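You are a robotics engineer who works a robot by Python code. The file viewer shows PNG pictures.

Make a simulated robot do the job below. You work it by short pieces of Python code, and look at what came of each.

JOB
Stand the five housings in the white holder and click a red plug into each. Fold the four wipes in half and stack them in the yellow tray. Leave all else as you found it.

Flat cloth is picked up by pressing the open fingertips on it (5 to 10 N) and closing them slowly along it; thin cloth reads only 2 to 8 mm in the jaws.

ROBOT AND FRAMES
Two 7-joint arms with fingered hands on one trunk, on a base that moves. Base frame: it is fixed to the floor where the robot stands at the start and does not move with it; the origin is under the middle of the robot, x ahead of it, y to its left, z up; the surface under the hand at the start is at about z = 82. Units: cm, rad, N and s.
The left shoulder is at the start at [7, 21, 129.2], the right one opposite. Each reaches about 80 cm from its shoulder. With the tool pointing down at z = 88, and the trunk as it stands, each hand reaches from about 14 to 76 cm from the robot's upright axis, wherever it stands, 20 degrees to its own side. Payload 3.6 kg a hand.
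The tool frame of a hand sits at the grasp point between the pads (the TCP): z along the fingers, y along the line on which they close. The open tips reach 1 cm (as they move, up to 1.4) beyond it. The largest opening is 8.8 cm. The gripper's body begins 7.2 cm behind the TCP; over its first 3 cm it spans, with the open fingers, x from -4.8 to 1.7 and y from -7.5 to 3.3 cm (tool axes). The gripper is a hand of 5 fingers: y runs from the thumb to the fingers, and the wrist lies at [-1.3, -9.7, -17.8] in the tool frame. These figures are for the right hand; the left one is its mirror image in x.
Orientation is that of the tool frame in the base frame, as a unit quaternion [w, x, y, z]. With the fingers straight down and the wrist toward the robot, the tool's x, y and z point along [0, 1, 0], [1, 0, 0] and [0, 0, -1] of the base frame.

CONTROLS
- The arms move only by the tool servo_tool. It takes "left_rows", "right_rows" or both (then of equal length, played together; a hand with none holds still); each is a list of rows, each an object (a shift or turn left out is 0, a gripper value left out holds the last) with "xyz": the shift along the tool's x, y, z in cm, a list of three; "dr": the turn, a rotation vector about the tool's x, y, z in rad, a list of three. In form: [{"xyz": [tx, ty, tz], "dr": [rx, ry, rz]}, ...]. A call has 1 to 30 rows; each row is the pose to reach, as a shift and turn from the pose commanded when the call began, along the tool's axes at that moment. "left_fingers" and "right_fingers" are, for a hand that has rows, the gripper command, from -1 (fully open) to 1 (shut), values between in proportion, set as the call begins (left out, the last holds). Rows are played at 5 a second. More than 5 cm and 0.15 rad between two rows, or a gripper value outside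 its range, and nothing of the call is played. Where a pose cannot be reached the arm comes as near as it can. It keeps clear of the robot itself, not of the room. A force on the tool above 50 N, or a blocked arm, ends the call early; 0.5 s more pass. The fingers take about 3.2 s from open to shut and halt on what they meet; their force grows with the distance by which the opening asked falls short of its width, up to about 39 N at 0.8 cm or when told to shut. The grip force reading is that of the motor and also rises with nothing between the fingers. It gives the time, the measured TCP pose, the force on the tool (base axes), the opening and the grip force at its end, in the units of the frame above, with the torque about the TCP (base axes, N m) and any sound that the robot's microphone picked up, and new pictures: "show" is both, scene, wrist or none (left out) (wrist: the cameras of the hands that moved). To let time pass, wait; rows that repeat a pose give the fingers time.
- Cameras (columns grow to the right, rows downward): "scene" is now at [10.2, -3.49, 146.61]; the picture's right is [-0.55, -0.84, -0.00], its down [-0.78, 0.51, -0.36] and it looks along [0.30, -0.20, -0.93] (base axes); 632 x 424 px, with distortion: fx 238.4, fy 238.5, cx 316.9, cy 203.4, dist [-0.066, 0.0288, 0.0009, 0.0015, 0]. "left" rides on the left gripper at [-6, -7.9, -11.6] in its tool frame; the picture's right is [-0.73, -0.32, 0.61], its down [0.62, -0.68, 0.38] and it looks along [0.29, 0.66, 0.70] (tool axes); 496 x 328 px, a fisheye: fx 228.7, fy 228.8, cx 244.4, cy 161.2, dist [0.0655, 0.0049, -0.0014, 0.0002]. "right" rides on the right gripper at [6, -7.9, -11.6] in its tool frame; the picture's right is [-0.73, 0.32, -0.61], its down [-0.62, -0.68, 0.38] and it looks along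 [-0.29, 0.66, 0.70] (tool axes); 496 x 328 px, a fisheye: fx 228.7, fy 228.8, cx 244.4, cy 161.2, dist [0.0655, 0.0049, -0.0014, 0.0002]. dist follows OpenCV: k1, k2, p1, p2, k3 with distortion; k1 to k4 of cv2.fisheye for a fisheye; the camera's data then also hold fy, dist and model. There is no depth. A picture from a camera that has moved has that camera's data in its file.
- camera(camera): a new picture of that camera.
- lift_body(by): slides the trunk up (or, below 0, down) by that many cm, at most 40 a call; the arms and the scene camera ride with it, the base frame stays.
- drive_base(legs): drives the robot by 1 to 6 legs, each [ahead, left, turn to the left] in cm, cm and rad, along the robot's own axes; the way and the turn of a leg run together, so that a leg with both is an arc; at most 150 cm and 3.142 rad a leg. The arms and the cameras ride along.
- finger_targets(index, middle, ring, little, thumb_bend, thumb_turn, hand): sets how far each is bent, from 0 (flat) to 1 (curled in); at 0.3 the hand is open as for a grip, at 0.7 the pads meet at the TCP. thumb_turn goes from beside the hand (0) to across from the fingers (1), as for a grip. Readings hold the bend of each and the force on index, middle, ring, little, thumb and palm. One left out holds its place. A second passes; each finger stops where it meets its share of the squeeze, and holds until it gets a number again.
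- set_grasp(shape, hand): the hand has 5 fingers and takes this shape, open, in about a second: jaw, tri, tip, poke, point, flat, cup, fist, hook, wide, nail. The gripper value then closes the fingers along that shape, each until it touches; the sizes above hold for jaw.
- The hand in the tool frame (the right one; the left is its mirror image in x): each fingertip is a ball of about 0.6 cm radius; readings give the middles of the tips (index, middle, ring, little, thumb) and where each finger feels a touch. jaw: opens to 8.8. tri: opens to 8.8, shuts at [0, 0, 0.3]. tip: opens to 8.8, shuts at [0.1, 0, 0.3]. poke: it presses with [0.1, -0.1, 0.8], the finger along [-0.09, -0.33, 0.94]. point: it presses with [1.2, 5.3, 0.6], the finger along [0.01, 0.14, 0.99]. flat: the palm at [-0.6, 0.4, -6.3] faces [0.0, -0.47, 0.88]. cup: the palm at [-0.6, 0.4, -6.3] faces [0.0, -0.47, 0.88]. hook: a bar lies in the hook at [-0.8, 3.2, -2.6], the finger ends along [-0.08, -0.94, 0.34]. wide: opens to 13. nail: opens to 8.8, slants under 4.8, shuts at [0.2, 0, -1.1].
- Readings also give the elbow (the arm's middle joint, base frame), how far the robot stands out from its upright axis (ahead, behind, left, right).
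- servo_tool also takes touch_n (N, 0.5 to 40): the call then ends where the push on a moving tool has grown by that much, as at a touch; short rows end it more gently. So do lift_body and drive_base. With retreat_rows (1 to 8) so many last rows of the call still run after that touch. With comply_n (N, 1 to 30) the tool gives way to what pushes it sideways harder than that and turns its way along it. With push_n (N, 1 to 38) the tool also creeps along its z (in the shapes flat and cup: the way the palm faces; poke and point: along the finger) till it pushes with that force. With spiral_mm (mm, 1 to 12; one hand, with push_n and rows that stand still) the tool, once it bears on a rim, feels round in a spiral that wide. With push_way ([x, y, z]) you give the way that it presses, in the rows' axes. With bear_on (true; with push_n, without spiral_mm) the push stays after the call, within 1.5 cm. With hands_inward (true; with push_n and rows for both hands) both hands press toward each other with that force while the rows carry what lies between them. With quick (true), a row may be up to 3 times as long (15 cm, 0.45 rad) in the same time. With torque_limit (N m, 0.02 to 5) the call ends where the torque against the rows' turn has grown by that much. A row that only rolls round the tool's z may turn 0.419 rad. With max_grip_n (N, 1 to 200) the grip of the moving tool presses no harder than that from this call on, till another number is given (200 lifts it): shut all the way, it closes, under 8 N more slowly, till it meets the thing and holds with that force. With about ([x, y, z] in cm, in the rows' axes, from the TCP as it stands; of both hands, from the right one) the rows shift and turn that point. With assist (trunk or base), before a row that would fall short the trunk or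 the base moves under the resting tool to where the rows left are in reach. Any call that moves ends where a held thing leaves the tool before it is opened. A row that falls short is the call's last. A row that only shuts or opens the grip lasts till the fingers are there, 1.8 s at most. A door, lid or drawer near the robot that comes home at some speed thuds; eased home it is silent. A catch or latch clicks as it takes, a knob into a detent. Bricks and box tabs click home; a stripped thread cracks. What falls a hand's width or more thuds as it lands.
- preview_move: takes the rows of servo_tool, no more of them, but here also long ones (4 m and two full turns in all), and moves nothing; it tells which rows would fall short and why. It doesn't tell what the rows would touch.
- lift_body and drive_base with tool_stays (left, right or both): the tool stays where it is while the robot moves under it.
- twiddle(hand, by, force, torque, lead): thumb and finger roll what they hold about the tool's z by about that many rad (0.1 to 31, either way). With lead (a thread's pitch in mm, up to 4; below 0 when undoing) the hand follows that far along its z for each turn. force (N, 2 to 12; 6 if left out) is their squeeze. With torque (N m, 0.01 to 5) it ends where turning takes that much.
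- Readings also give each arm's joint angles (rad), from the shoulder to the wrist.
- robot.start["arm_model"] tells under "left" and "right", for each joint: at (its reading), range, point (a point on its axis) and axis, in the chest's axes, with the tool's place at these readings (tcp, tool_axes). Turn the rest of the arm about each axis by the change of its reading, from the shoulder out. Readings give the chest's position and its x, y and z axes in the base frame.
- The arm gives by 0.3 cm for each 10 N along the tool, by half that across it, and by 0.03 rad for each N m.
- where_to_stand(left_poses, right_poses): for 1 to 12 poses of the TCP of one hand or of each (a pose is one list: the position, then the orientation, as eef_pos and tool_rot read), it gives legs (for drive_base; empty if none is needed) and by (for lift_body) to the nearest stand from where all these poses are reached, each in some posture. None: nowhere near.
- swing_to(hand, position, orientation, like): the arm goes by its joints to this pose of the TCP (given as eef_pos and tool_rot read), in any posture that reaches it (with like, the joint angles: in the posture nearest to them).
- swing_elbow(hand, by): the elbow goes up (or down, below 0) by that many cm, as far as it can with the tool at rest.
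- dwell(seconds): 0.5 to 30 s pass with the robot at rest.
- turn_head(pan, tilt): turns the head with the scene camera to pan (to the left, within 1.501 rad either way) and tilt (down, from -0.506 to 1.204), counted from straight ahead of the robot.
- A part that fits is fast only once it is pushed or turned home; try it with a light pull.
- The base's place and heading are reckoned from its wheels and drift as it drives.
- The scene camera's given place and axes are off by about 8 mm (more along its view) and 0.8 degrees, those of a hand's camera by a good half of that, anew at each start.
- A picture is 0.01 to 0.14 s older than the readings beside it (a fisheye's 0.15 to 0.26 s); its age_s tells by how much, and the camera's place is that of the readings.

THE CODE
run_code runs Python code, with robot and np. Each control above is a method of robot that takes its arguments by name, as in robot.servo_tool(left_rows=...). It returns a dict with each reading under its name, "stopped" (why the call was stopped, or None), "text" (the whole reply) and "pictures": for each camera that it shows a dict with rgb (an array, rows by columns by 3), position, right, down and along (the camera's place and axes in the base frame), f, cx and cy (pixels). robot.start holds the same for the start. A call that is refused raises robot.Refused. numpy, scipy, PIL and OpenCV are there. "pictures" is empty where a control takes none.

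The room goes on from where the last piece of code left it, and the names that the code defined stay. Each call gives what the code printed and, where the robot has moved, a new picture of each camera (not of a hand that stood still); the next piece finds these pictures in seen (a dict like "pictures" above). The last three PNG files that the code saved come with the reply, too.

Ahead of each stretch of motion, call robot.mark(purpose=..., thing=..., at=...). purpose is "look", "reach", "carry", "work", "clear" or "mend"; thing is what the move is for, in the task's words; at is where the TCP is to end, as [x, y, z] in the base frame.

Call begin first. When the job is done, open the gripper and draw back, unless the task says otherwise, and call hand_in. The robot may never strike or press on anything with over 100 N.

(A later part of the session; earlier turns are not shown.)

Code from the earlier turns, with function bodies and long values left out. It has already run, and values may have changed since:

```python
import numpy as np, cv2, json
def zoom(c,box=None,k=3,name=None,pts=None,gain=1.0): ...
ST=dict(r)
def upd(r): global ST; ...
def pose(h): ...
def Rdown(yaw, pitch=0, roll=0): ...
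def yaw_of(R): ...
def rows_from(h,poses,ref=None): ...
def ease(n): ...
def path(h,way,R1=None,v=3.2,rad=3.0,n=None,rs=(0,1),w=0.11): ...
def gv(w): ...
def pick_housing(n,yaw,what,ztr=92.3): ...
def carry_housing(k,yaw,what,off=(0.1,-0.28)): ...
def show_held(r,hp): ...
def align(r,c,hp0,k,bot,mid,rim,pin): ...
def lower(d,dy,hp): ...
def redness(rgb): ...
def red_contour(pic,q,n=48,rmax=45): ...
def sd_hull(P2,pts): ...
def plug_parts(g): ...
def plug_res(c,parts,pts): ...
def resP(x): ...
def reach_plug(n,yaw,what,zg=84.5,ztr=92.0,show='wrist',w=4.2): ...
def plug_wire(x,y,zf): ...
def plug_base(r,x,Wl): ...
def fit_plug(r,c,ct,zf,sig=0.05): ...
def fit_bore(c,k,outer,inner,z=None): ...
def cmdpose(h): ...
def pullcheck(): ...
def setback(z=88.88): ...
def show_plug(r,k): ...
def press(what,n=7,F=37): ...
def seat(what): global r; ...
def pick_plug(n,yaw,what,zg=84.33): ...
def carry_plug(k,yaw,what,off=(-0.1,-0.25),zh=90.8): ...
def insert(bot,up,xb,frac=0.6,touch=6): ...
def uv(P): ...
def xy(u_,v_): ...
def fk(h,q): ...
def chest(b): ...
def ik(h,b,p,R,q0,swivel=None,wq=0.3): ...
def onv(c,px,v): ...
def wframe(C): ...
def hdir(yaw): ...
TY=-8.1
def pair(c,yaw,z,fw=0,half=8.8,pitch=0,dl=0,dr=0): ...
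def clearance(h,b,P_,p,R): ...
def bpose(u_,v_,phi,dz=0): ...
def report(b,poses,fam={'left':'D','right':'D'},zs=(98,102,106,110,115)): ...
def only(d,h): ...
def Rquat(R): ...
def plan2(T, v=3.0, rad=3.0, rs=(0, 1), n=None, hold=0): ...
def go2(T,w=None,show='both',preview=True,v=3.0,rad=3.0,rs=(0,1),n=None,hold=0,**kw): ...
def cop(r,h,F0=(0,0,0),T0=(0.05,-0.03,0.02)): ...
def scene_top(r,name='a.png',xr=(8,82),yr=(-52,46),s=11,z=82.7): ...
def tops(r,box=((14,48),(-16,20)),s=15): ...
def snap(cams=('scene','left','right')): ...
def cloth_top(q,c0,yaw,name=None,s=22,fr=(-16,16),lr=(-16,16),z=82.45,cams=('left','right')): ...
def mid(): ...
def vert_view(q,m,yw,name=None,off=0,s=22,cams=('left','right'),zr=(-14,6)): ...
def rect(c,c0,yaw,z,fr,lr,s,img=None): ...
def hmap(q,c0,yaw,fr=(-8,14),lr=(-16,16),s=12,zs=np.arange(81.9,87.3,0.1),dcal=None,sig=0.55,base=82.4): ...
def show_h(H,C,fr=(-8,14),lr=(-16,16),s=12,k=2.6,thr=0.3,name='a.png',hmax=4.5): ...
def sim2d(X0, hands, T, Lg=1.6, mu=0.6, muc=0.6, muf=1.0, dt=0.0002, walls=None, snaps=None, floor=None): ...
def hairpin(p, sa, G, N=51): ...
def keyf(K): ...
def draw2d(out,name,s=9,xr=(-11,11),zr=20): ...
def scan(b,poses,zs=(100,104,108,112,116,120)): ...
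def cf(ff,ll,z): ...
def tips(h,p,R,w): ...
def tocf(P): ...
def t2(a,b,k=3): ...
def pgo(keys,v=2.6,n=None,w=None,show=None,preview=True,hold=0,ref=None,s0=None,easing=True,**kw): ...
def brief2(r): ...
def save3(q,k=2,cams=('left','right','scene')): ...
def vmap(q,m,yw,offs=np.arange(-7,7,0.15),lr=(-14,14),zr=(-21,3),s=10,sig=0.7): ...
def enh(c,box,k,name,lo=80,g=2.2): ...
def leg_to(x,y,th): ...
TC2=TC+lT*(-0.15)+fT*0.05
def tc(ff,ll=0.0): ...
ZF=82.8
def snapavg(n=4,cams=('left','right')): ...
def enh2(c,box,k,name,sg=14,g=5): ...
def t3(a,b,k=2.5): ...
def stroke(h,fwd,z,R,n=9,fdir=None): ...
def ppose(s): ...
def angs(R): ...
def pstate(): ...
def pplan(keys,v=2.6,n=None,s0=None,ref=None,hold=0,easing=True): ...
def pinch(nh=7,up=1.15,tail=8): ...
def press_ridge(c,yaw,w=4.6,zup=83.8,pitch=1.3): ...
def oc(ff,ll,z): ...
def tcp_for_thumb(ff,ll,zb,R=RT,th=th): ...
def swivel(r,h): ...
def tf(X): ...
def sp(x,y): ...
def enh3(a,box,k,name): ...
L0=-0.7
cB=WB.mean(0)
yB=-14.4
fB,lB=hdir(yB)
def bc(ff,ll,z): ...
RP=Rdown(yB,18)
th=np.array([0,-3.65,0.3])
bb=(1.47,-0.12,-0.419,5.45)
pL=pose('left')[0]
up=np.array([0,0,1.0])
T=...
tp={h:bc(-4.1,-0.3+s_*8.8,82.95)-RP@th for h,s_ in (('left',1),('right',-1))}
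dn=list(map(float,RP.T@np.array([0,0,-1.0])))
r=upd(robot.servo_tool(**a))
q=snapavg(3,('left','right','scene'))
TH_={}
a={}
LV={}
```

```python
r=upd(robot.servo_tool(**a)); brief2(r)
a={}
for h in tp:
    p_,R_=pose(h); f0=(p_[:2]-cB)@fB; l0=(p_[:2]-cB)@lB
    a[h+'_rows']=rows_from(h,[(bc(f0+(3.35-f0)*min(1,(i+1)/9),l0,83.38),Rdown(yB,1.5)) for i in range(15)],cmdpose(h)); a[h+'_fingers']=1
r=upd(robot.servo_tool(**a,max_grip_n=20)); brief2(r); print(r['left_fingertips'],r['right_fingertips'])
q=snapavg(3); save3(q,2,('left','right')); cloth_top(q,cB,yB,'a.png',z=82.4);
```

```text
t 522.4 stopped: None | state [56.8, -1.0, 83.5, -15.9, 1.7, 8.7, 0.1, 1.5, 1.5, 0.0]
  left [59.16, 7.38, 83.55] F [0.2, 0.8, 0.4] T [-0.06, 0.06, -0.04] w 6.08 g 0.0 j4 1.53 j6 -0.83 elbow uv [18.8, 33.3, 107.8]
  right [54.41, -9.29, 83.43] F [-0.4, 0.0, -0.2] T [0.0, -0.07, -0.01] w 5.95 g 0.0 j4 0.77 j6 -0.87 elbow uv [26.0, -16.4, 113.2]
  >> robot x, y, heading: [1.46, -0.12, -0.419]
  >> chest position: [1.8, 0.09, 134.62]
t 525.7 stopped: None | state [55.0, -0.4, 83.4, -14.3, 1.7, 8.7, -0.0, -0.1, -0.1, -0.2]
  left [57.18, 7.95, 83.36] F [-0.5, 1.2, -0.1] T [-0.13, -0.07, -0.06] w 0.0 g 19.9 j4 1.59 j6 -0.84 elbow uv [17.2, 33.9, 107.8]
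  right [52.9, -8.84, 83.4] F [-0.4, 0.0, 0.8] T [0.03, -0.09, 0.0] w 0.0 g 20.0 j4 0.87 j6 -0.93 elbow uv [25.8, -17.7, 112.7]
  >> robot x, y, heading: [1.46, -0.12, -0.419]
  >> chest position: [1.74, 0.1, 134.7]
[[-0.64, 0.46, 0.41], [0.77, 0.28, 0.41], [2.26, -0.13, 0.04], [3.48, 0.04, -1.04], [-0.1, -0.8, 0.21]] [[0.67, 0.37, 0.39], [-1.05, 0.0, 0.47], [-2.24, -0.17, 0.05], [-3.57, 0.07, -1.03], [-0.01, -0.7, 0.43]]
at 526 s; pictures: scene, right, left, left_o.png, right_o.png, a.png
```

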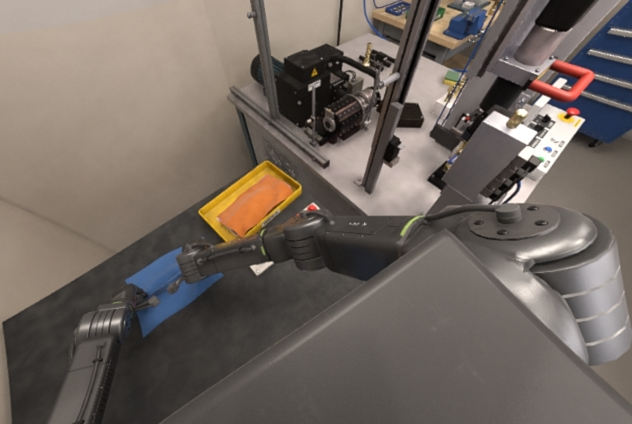

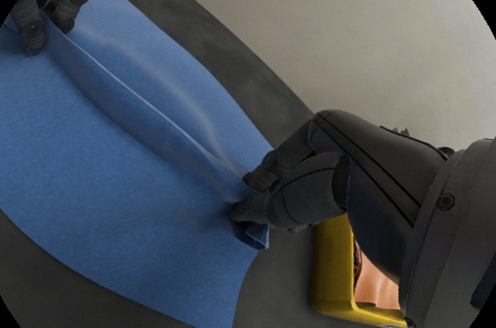

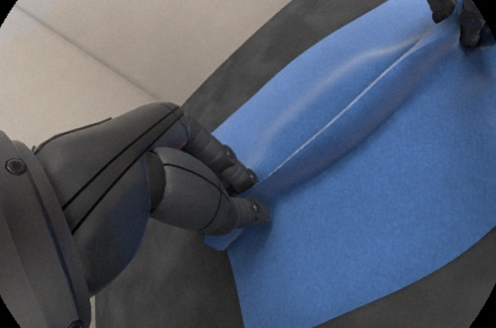

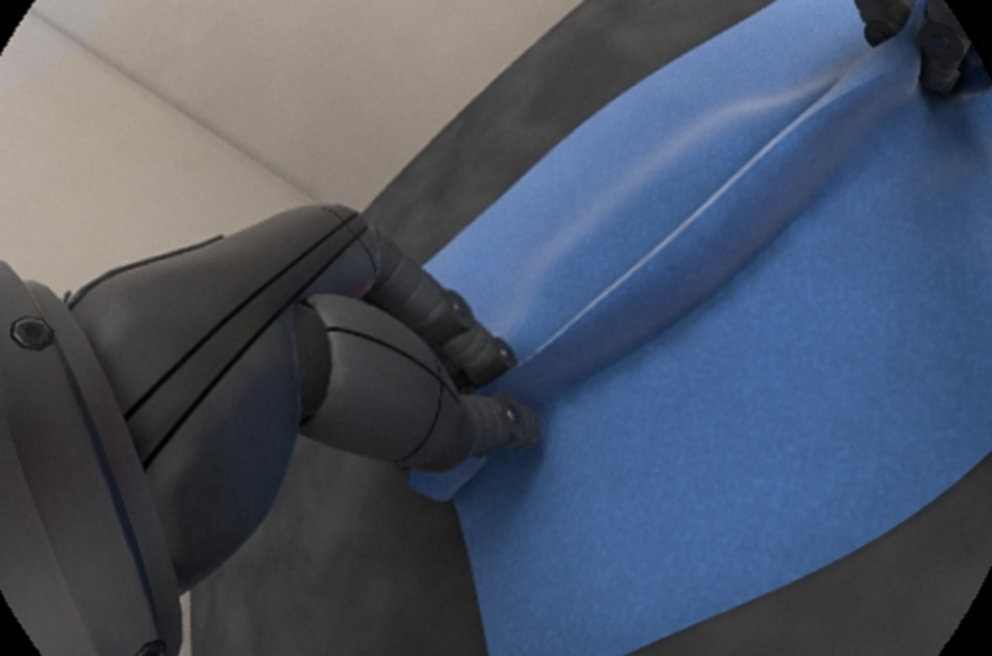

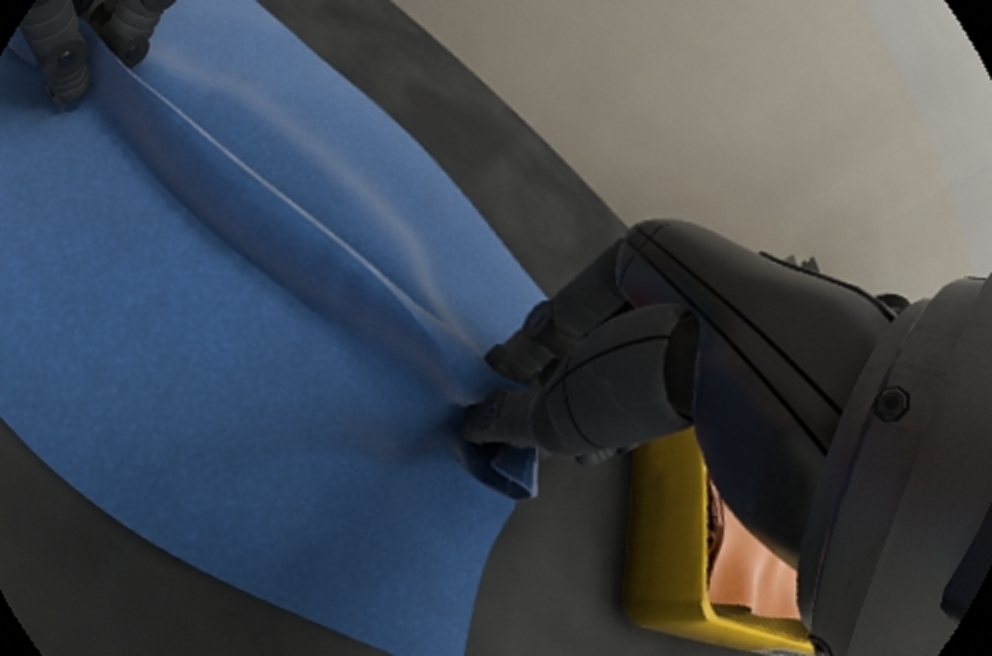

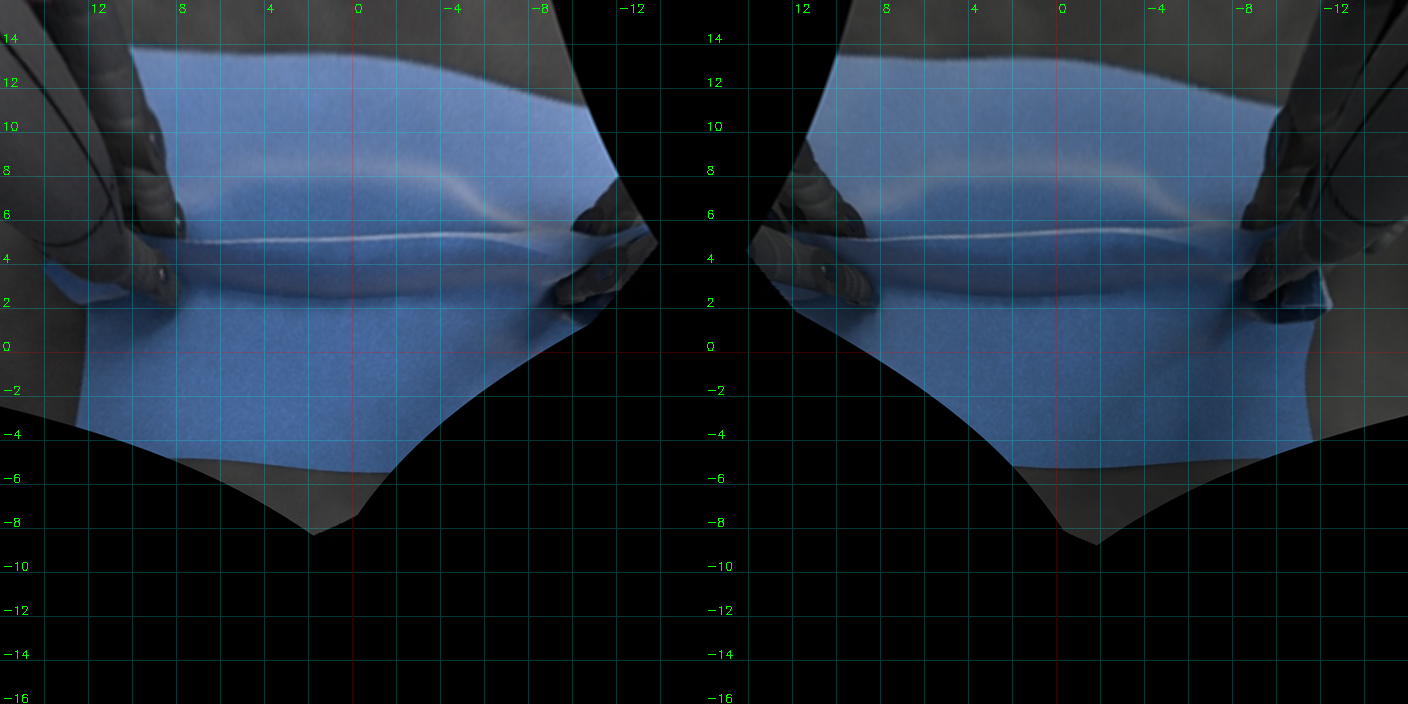

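```python
robot.mark(purpose='carry',thing='blue wipe',at=[float(tc(6.3,L0)[0]),float(tc(6.3,L0)[1]),98.5])
s=pstate()
r=pgo([dict(z=88,pitch=3),dict(c=s[:2]+np.array([0.3,-0.8]),z=94.5,pitch=8,half=8.85,ol=0,or_=0,roll=0,dz=0),dict(c=s[:2]+np.array([1.5,-6.0]),z=99.3,pitch=11,yaw=-13)],v=2.2)
print(swivel(r,'right'))
q=snapavg(3); save3(q,2,('left','right')); m,yw,hf=mid(); vert_view(q,m,yw,'a.png',off=-0.3,zr=(-16,6));
```

```text
t 529.1 stopped: None | state [56.5, -6.6, 99.2, -12.7, 10.7, 8.9, -0.0, -0.6, -0.3, 0.1]
  left [58.47, 2.1, 99.24] F [-1.1, -1.4, -0.4] T [-0.11, -0.06, -0.07] w 0.0 g 18.9 j4 2.02 j6 -1.23 elbow uv [19.8, 33.4, 108.1]
  right [54.58, -15.2, 99.26] F [0.1, 2.7, -1.5] T [-0.04, -0.13, -0.02] w 0.0 g 20.1 j4 1.52 j6 -1.23 elbow uv [28.8, -28.4, 117.0]
  >> robot x, y, heading: [1.47, -0.12, -0.419]
  >> chest position: [1.8, -0.02, 134.64]
(np.float64(-63.695313819542285), np.float64(18.51110009822503))
at 530 s; pictures: scene, right, left, left_o.png, right_o.png, a.png
```

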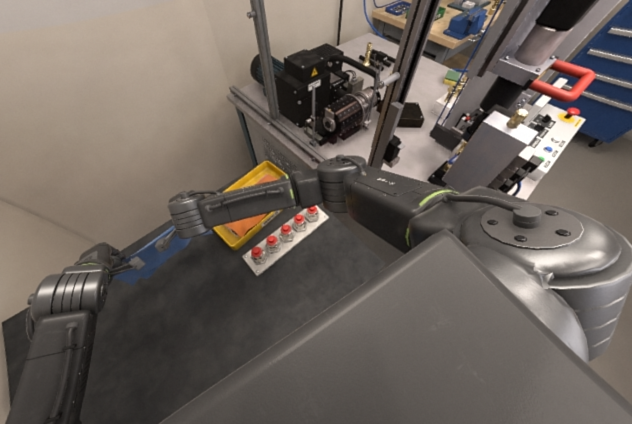

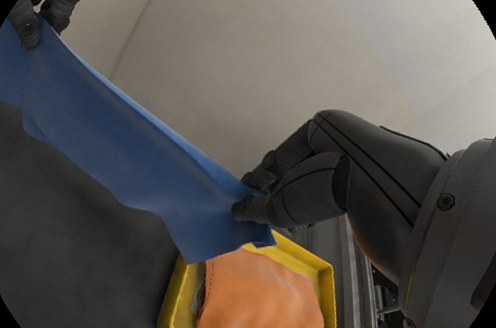

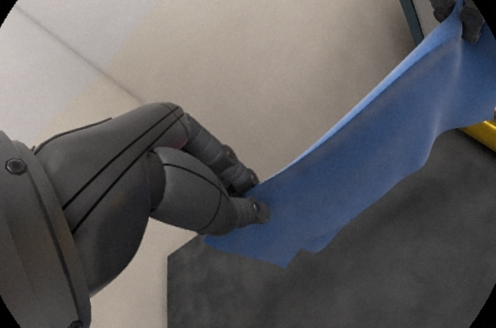

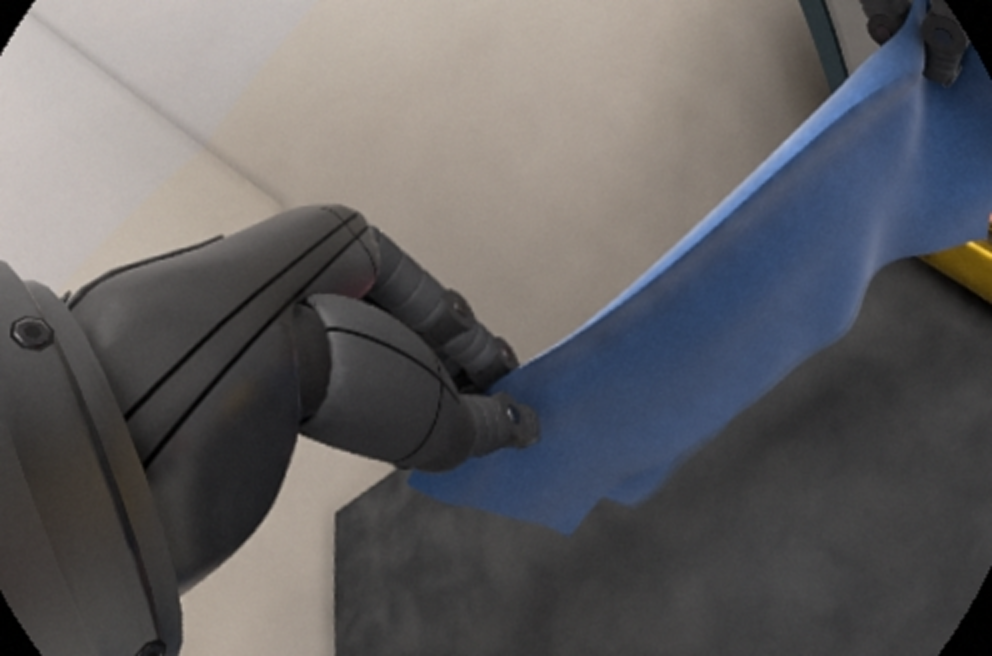

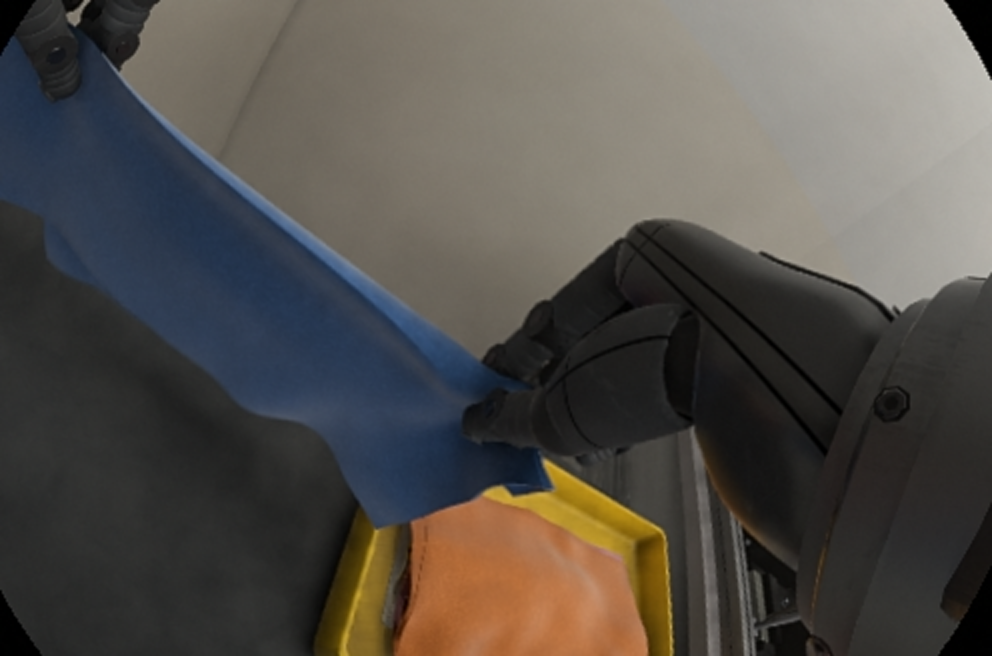

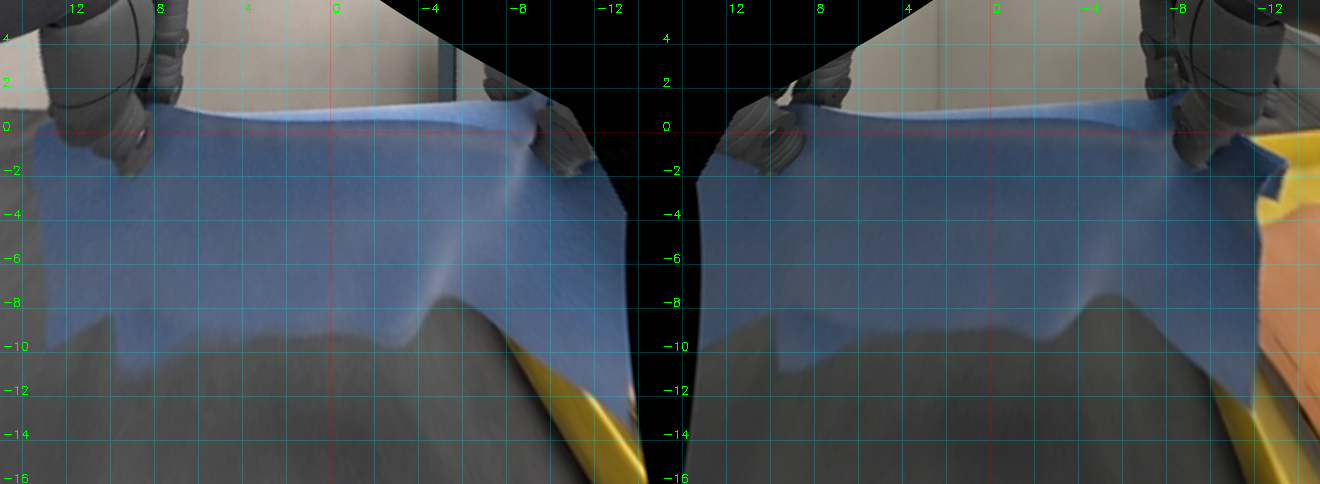

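```python
r=upd(robot.swing_elbow(hand='right',by=-10)); print(swivel(r,'right'),uv(np.array([r['right_elbow']])),r['stopped'])
r=pgo([dict(c=(pstate()[:2]+tc(6.5,L0))/2+np.array([0.8,0]),z=99.8,yaw=-10.5,pitch=13,half=8.72),dict(c=tc(6.5,L0),z=98.8,yaw=TY,pitch=15,ol=0,or_=0)],v=2.8)
print(swivel(r,'right'),swivel(r,'left'))
q=snapavg(3,('left','right','scene')); save3(q,2,('left','right')); zoom(q['pictures']['scene'],(170,120,330,270),6,'b.png');
```

```text
(np.float64(-20.340779925711875), np.float64(18.475851434112975)) [ 21.064 -20.775 108.7  ] None
t 536.4 stopped: None | state [60.2, -35.5, 98.9, -8.7, 15.5, 8.8, 0.1, 0.8, 0.7, 0.2]
  left [61.56, -26.81, 98.96] F [-1.0, 0.2, -0.1] T [-0.03, -0.09, -0.01] w 0.0 g 20.1 j4 1.06 j6 -1.21 elbow uv [33.2, 11.5, 114.0]
  right [58.91, -44.13, 98.81] F [-0.9, -0.5, -1.6] T [0.07, -0.23, 0.06] w 0.0 g 20.2 j4 1.08 j6 -0.68 elbow uv [24.5, -34.6, 115.2]
  >> robot x, y, heading: [1.47, -0.12, -0.419]
  >> chest position: [1.81, -0.23, 134.7]
(np.float64(-43.463289721431465), np.float64(12.898485379383338)) (np.float64(30.614509126168745), np.float64(12.485513024486457))
at 537 s; pictures: scene, right, left, left_o.png, right_o.png, b.png
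```

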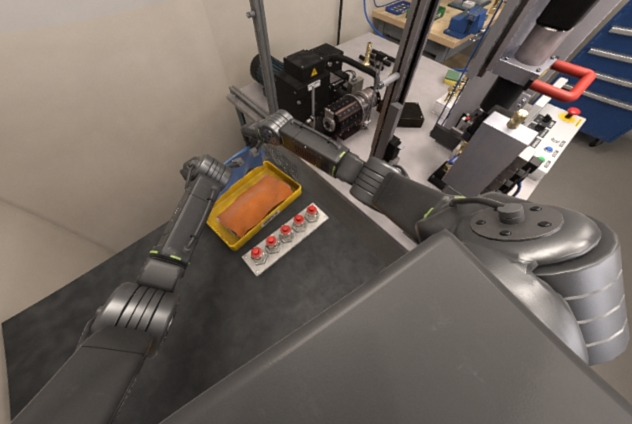

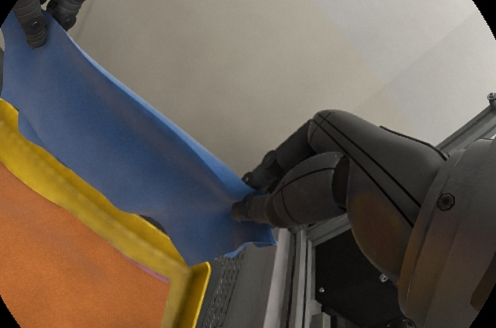

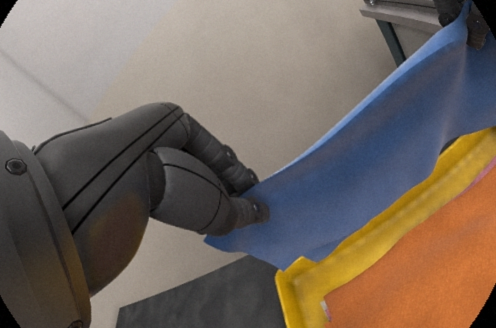

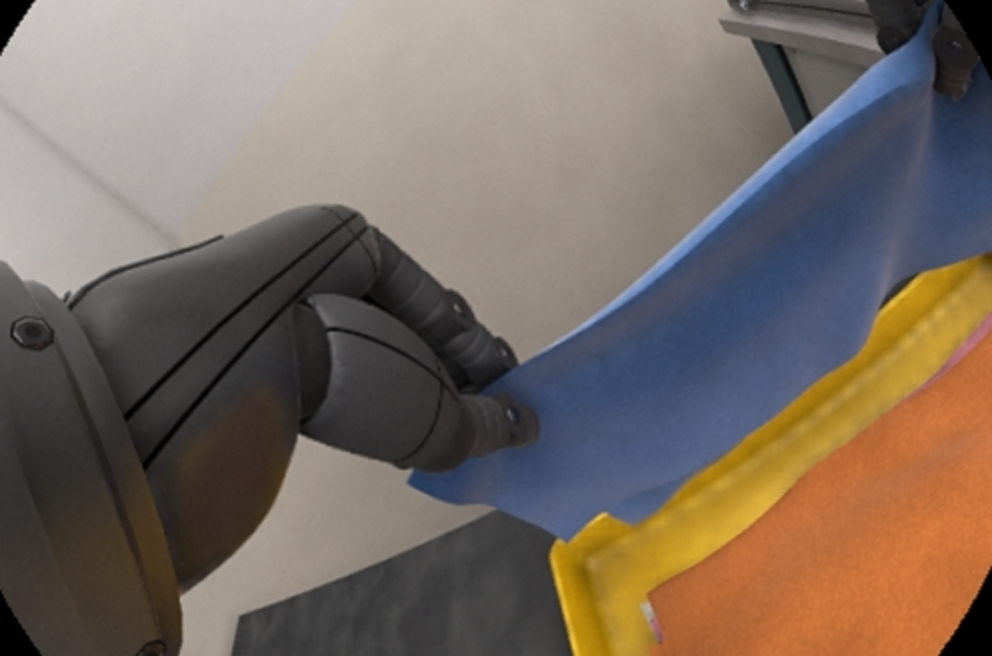

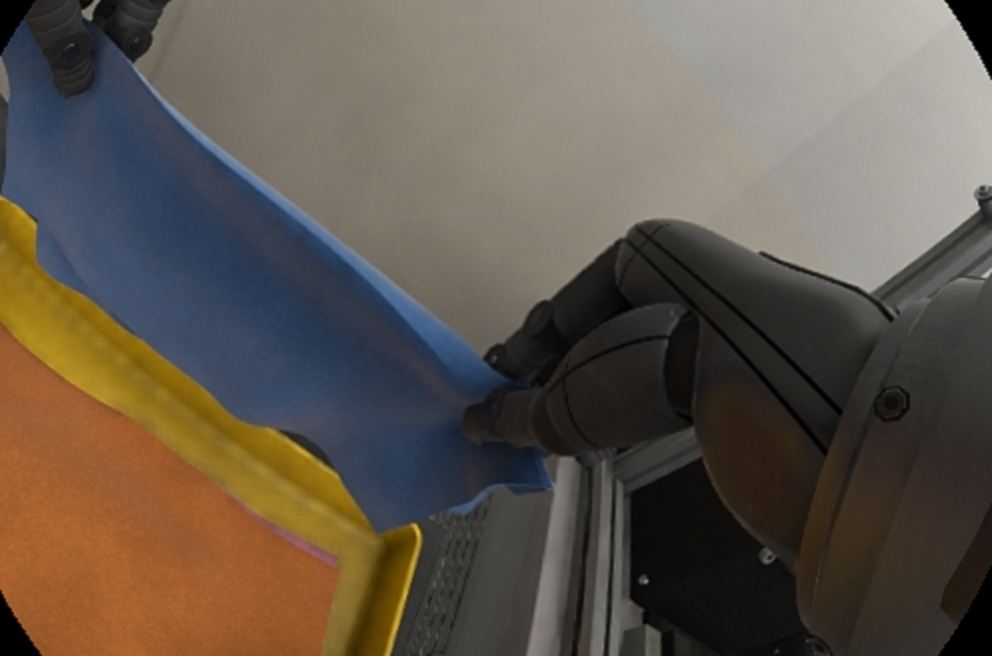

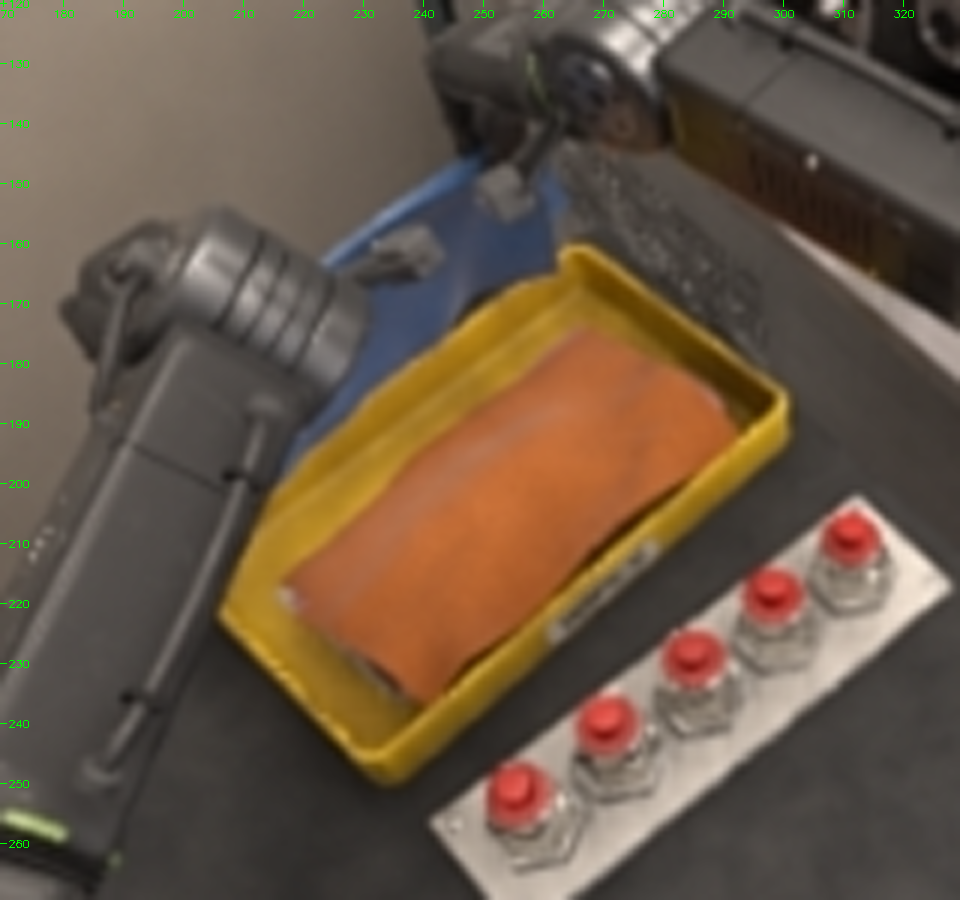

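```python
robot.mark(purpose='carry',thing='blue wipe',at=[float(tc(-3.6,L0)[0]),float(tc(-3.6,L0)[1]),ZF+4.7])
r=pgo([dict(c=tc(6.4,L0),z=ZF+11.0,pitch=16,yaw=TY,ol=0,or_=0,dz=0,roll=0,half=8.72),dict(c=tc(4.2,L0),z=ZF+10.0),dict(c=tc(1.5,L0),z=ZF+8.7),dict(c=tc(-1.4,L0),z=ZF+6.6,pitch=15),dict(c=tc(-3.6,L0),z=ZF+4.7,pitch=14)],v=1.5)
q=snapavg(3,('left','right')); save3(q,2,('left','right')); cloth_top(q,TC2,TY,'a.png',z=84.0,fr=(-12,12),lr=(-17,17),s=20);
```

```text
t 540.8 stopped: None | state [50.2, -34.1, 87.6, -8.0, 13.8, 8.7, -0.0, -0.1, -0.2, 0.1]
  left [51.43, -25.5, 87.52] F [-0.9, 0.2, 0.2] T [0.0, -0.08, 0.01] w 0.0 g 19.9 j4 1.06 j6 -1.23 elbow uv [30.6, 13.2, 111.0]
  right [49.01, -42.71, 87.59] F [-0.1, -0.4, -1.1] T [0.05, -0.1, 0.03] w 0.0 g 20.2 j4 1.24 j6 -0.52 elbow uv [16.0, -35.9, 110.0]
  >> robot x, y, heading: [1.47, -0.12, -0.419]
  >> chest position: [1.71, -0.22, 134.67]
at 541 s; pictures: scene, right, left, left_o.png, right_o.png, a.png
```

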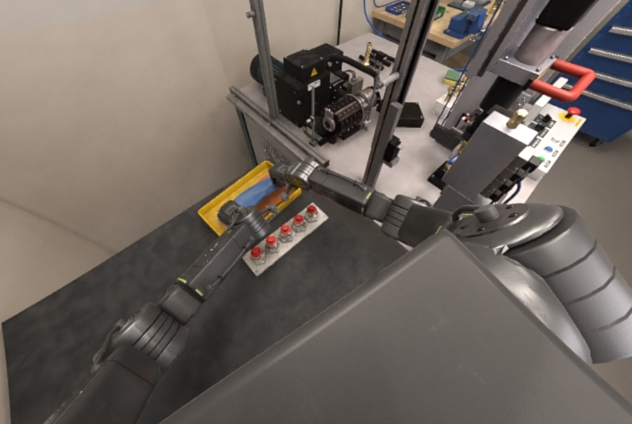

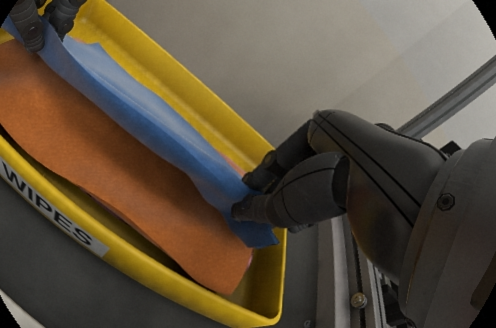

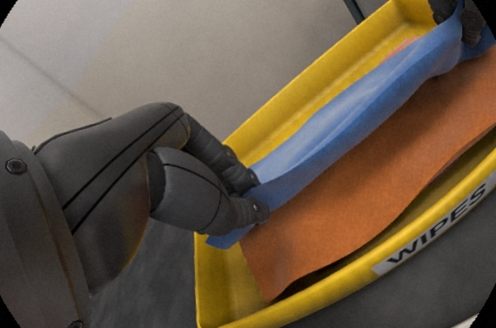

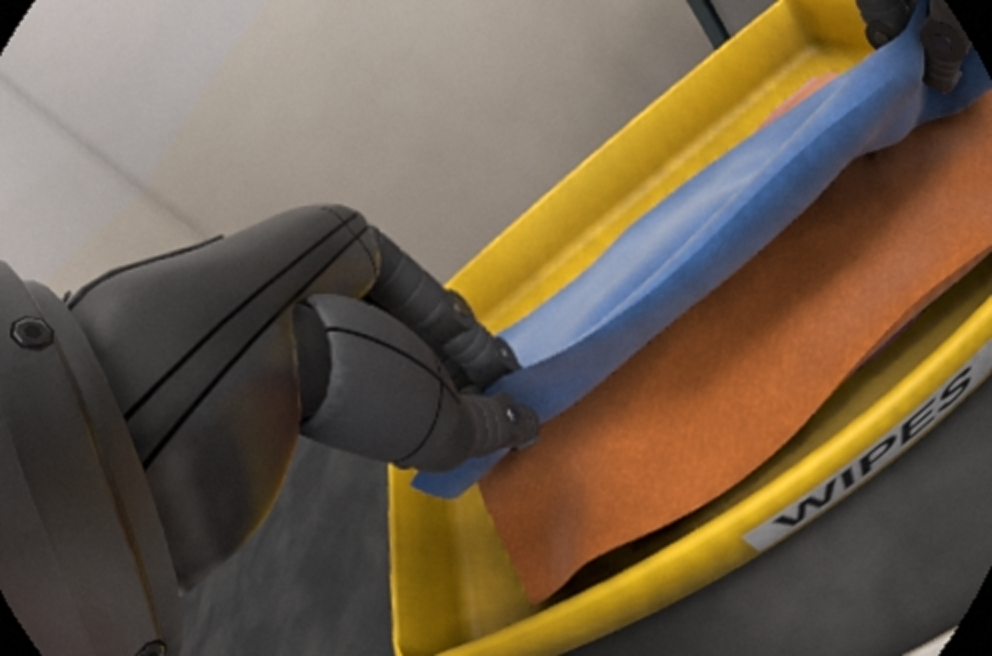

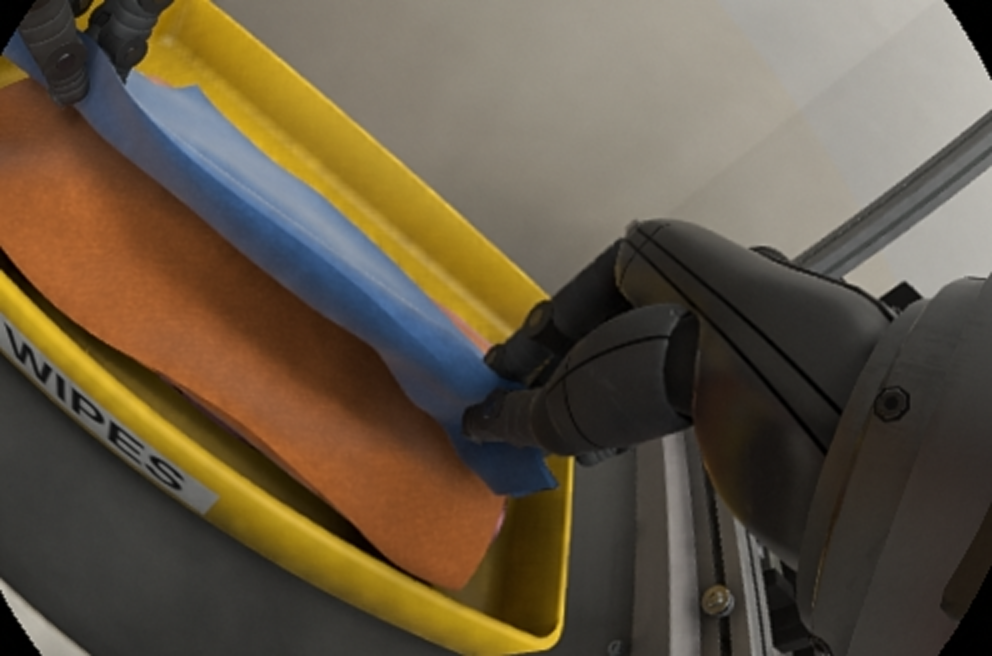

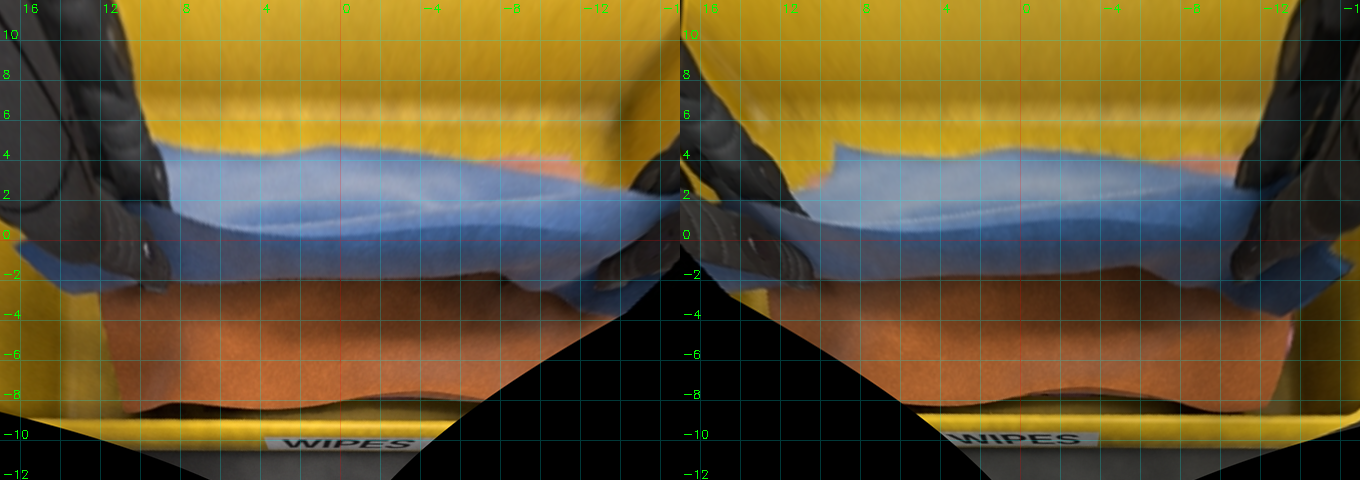

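```python
robot.mark(purpose='clear',thing='blue wipe',at=[float(tc(-5.5,L0)[0]),float(tc(-5.5,L0)[1]),ZF+10.5])
a,st=pplan([dict(c=tc(-4.1,L0),z=ZF+4.4,pitch=12),dict(c=tc(-5.3,L0),z=ZF+4.9,pitch=10),dict(c=tc(-6.0,L0),z=ZF+6.2,pitch=10),dict(c=tc(-5.5,L0),z=ZF+10.5,pitch=14,yaw=TY,ol=0,or_=0)],n=12)
for h in ('left','right'): a[h+'_rows']=[{}]+a[h+'_rows']; a[h+'_fingers']=gv(2.4)
print(robot.preview_move(left_rows=a['left_rows'],right_rows=a['right_rows'])['text'][:60])
r=upd(robot.servo_tool(**a)); brief2(r)
q=snapavg(4,('left','right','scene')); save3(q,2,('left','right')); cloth_top(q,TC2,TY,'a.png',z=85.0,fr=(-12,12),lr=(-17,17),s=20);
```

```text
every row is in reach
left fingertips at the last pose, as n
t 544.7 stopped: None | state [48.4, -33.8, 93.3, -8.4, 13.8, 8.7, -0.0, 0.3, 0.1, 0.0]
  left [49.63, -25.22, 93.25] F [-0.2, 0.6, -0.2] T [-0.04, -0.03, -0.03] w 2.44 g 0.0 j4 1.35 j6 -1.41 elbow uv [29.3, 14.5, 109.7]
  right [47.08, -42.39, 93.29] F [-0.4, -0.4, -1.4] T [0.05, -0.17, 0.02] w 2.57 g 0.1 j4 1.53 j6 -0.71 elbow uv [13.5, -38.4, 110.5]
  >> robot x, y, heading: [1.47, -0.12, -0.419]
  >> chest position: [1.7, -0.23, 134.66]
at 545 s; pictures: scene, right, left, left_o.png, right_o.png, a.png
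```

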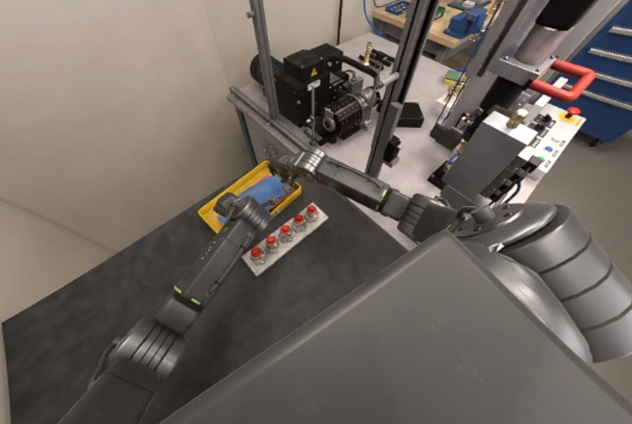

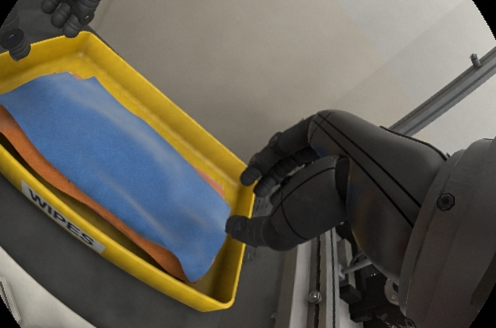

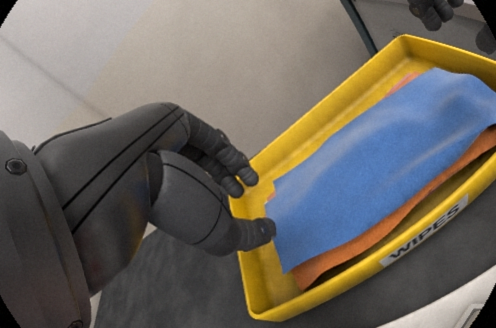

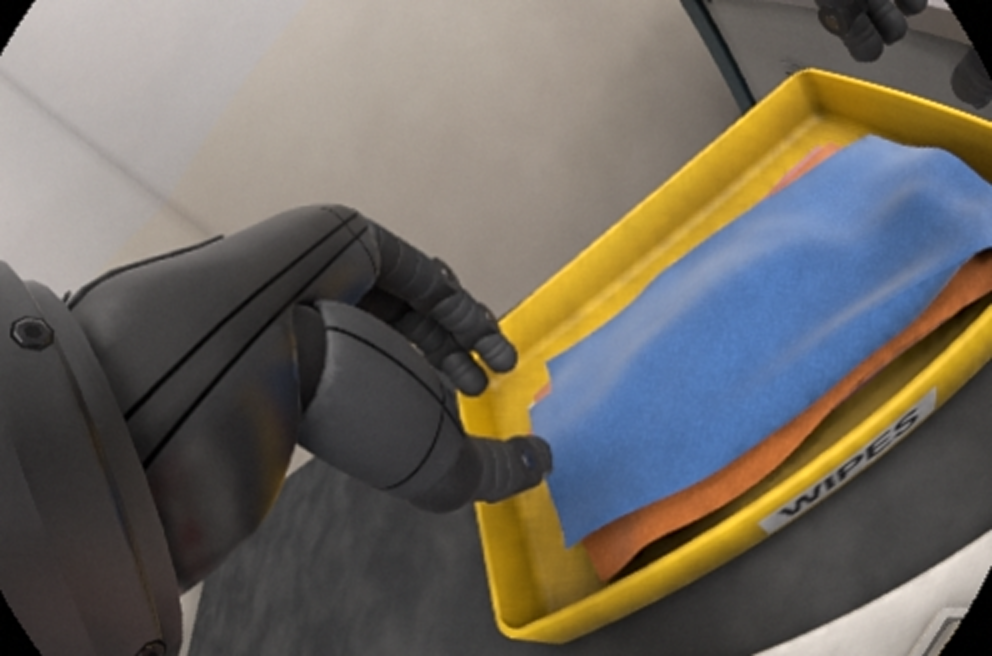

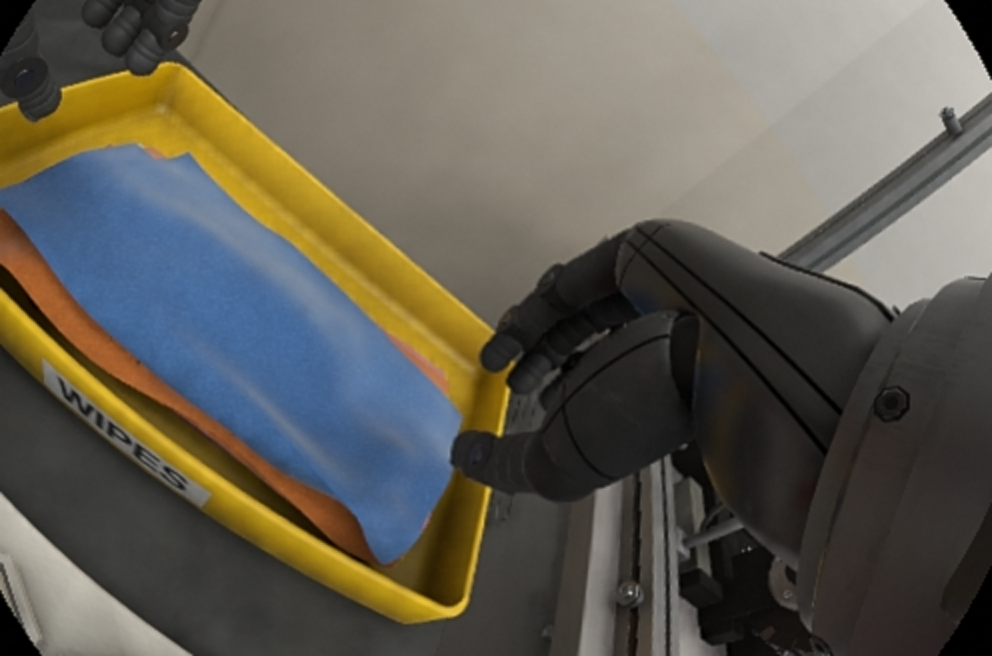

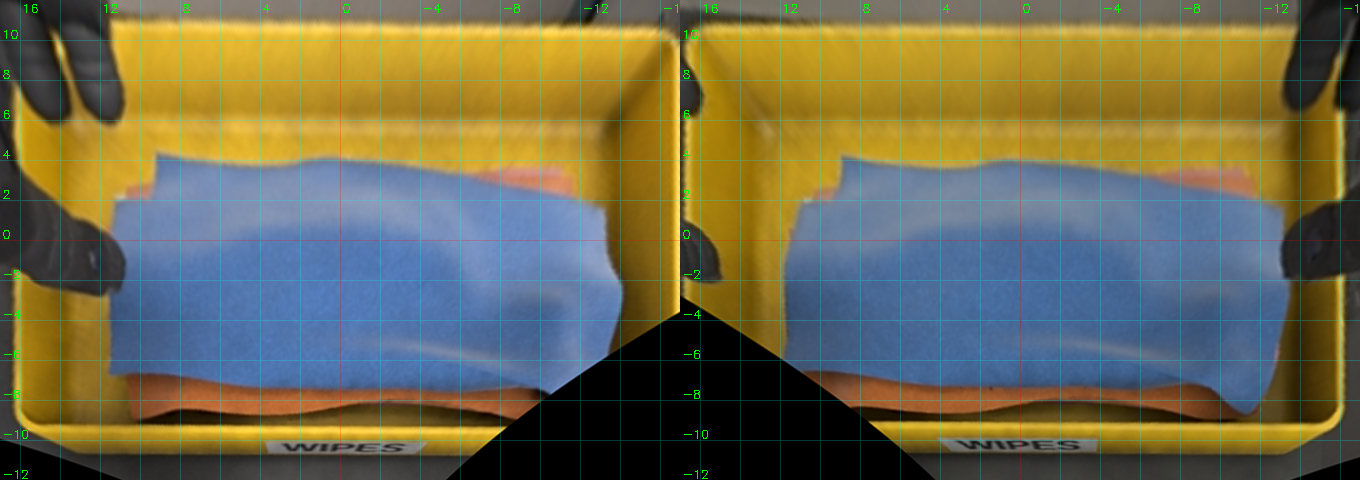

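```python
pL=pose('left')[0]; pR=pose('right')[0]
gL=np.r_[xy(56,7.5),91.5]; gR=np.r_[xy(56,-15),104.0]
robot.mark(purpose='clear',thing='wipes in the yellow tray',at=[float(x) for x in gL])
T={'left':([np.r_[xy(55,-3),94.0],gL],Rdown(-14,20)),'right':([np.r_[xy(56,-27),100.0],gR],Rdown(-10,20))}
r=go2(T,w=8.8,show=None,v=2.6,rad=3.0)
q=snapavg(8,('left','right','scene')); save3(q,2,('right',)); zoom(q['pictures']['left'],(320,20,496,170),7,'a.png',gain=1.2); zoom(q['pictures']['scene'],(180,140,340,290),7,'b.png');
```

```text
t 548.2 stopped: None
left [56.17, -6.06, 91.51] yaw -13.6 z-axis [ 0.334 -0.078 -0.939] F [-0.5, 0.7, -0.5] T [-0.07, -0.1, -0.02] w 8.16 g 0.1 ff [0.0, 0.0, 0.0, 0.0, 0.1, 0.0]
   tips [[-0.47, 4.87, 0.3], [0.94, 4.98, 0.25], [2.29, 5.01, -0.03], [3.58, 4.81, -1.6], [-0.04, -5.06, 0.17]] q [0.297, 0.572, -0.895, 1.759, -0.368, -1.082, 1.312] elbow [31.2, 25.9, 109.4]
right [50.76, -27.92, 104.04] yaw -9.6 z-axis [ 0.339 -0.056 -0.939] F [-0.5, -0.5, -1.1] T [0.03, -0.15, 0.06] w 8.53 g 0.1 ff [0.0, 0.1, 0.1, 0.1, 0.1, 0.0]
   tips [[0.44, 4.79, 0.24], [-0.9, 4.98, 0.39], [-2.36, 5.02, -0.02], [-3.66, 4.73, -1.58], [0.01, -4.94, 0.07]] q [0.387, 0.286, -0.621, 1.871, 0.033, -1.1, 0.503] elbow [8.7, -34.0, 107.9]
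  >> left joints allow a turn about the tool's z of: [1.396, -1.047]
  >> right joints allow a turn about the tool's z of: [0.698, -3.84]
  >> stops so far: 1
elbows uv [[24.1, 32.6, 109.4], [16.6, -30.9, 107.9]]
at 553 s; pictures: scene, right, left, right_o.png, a.png, b.png
```

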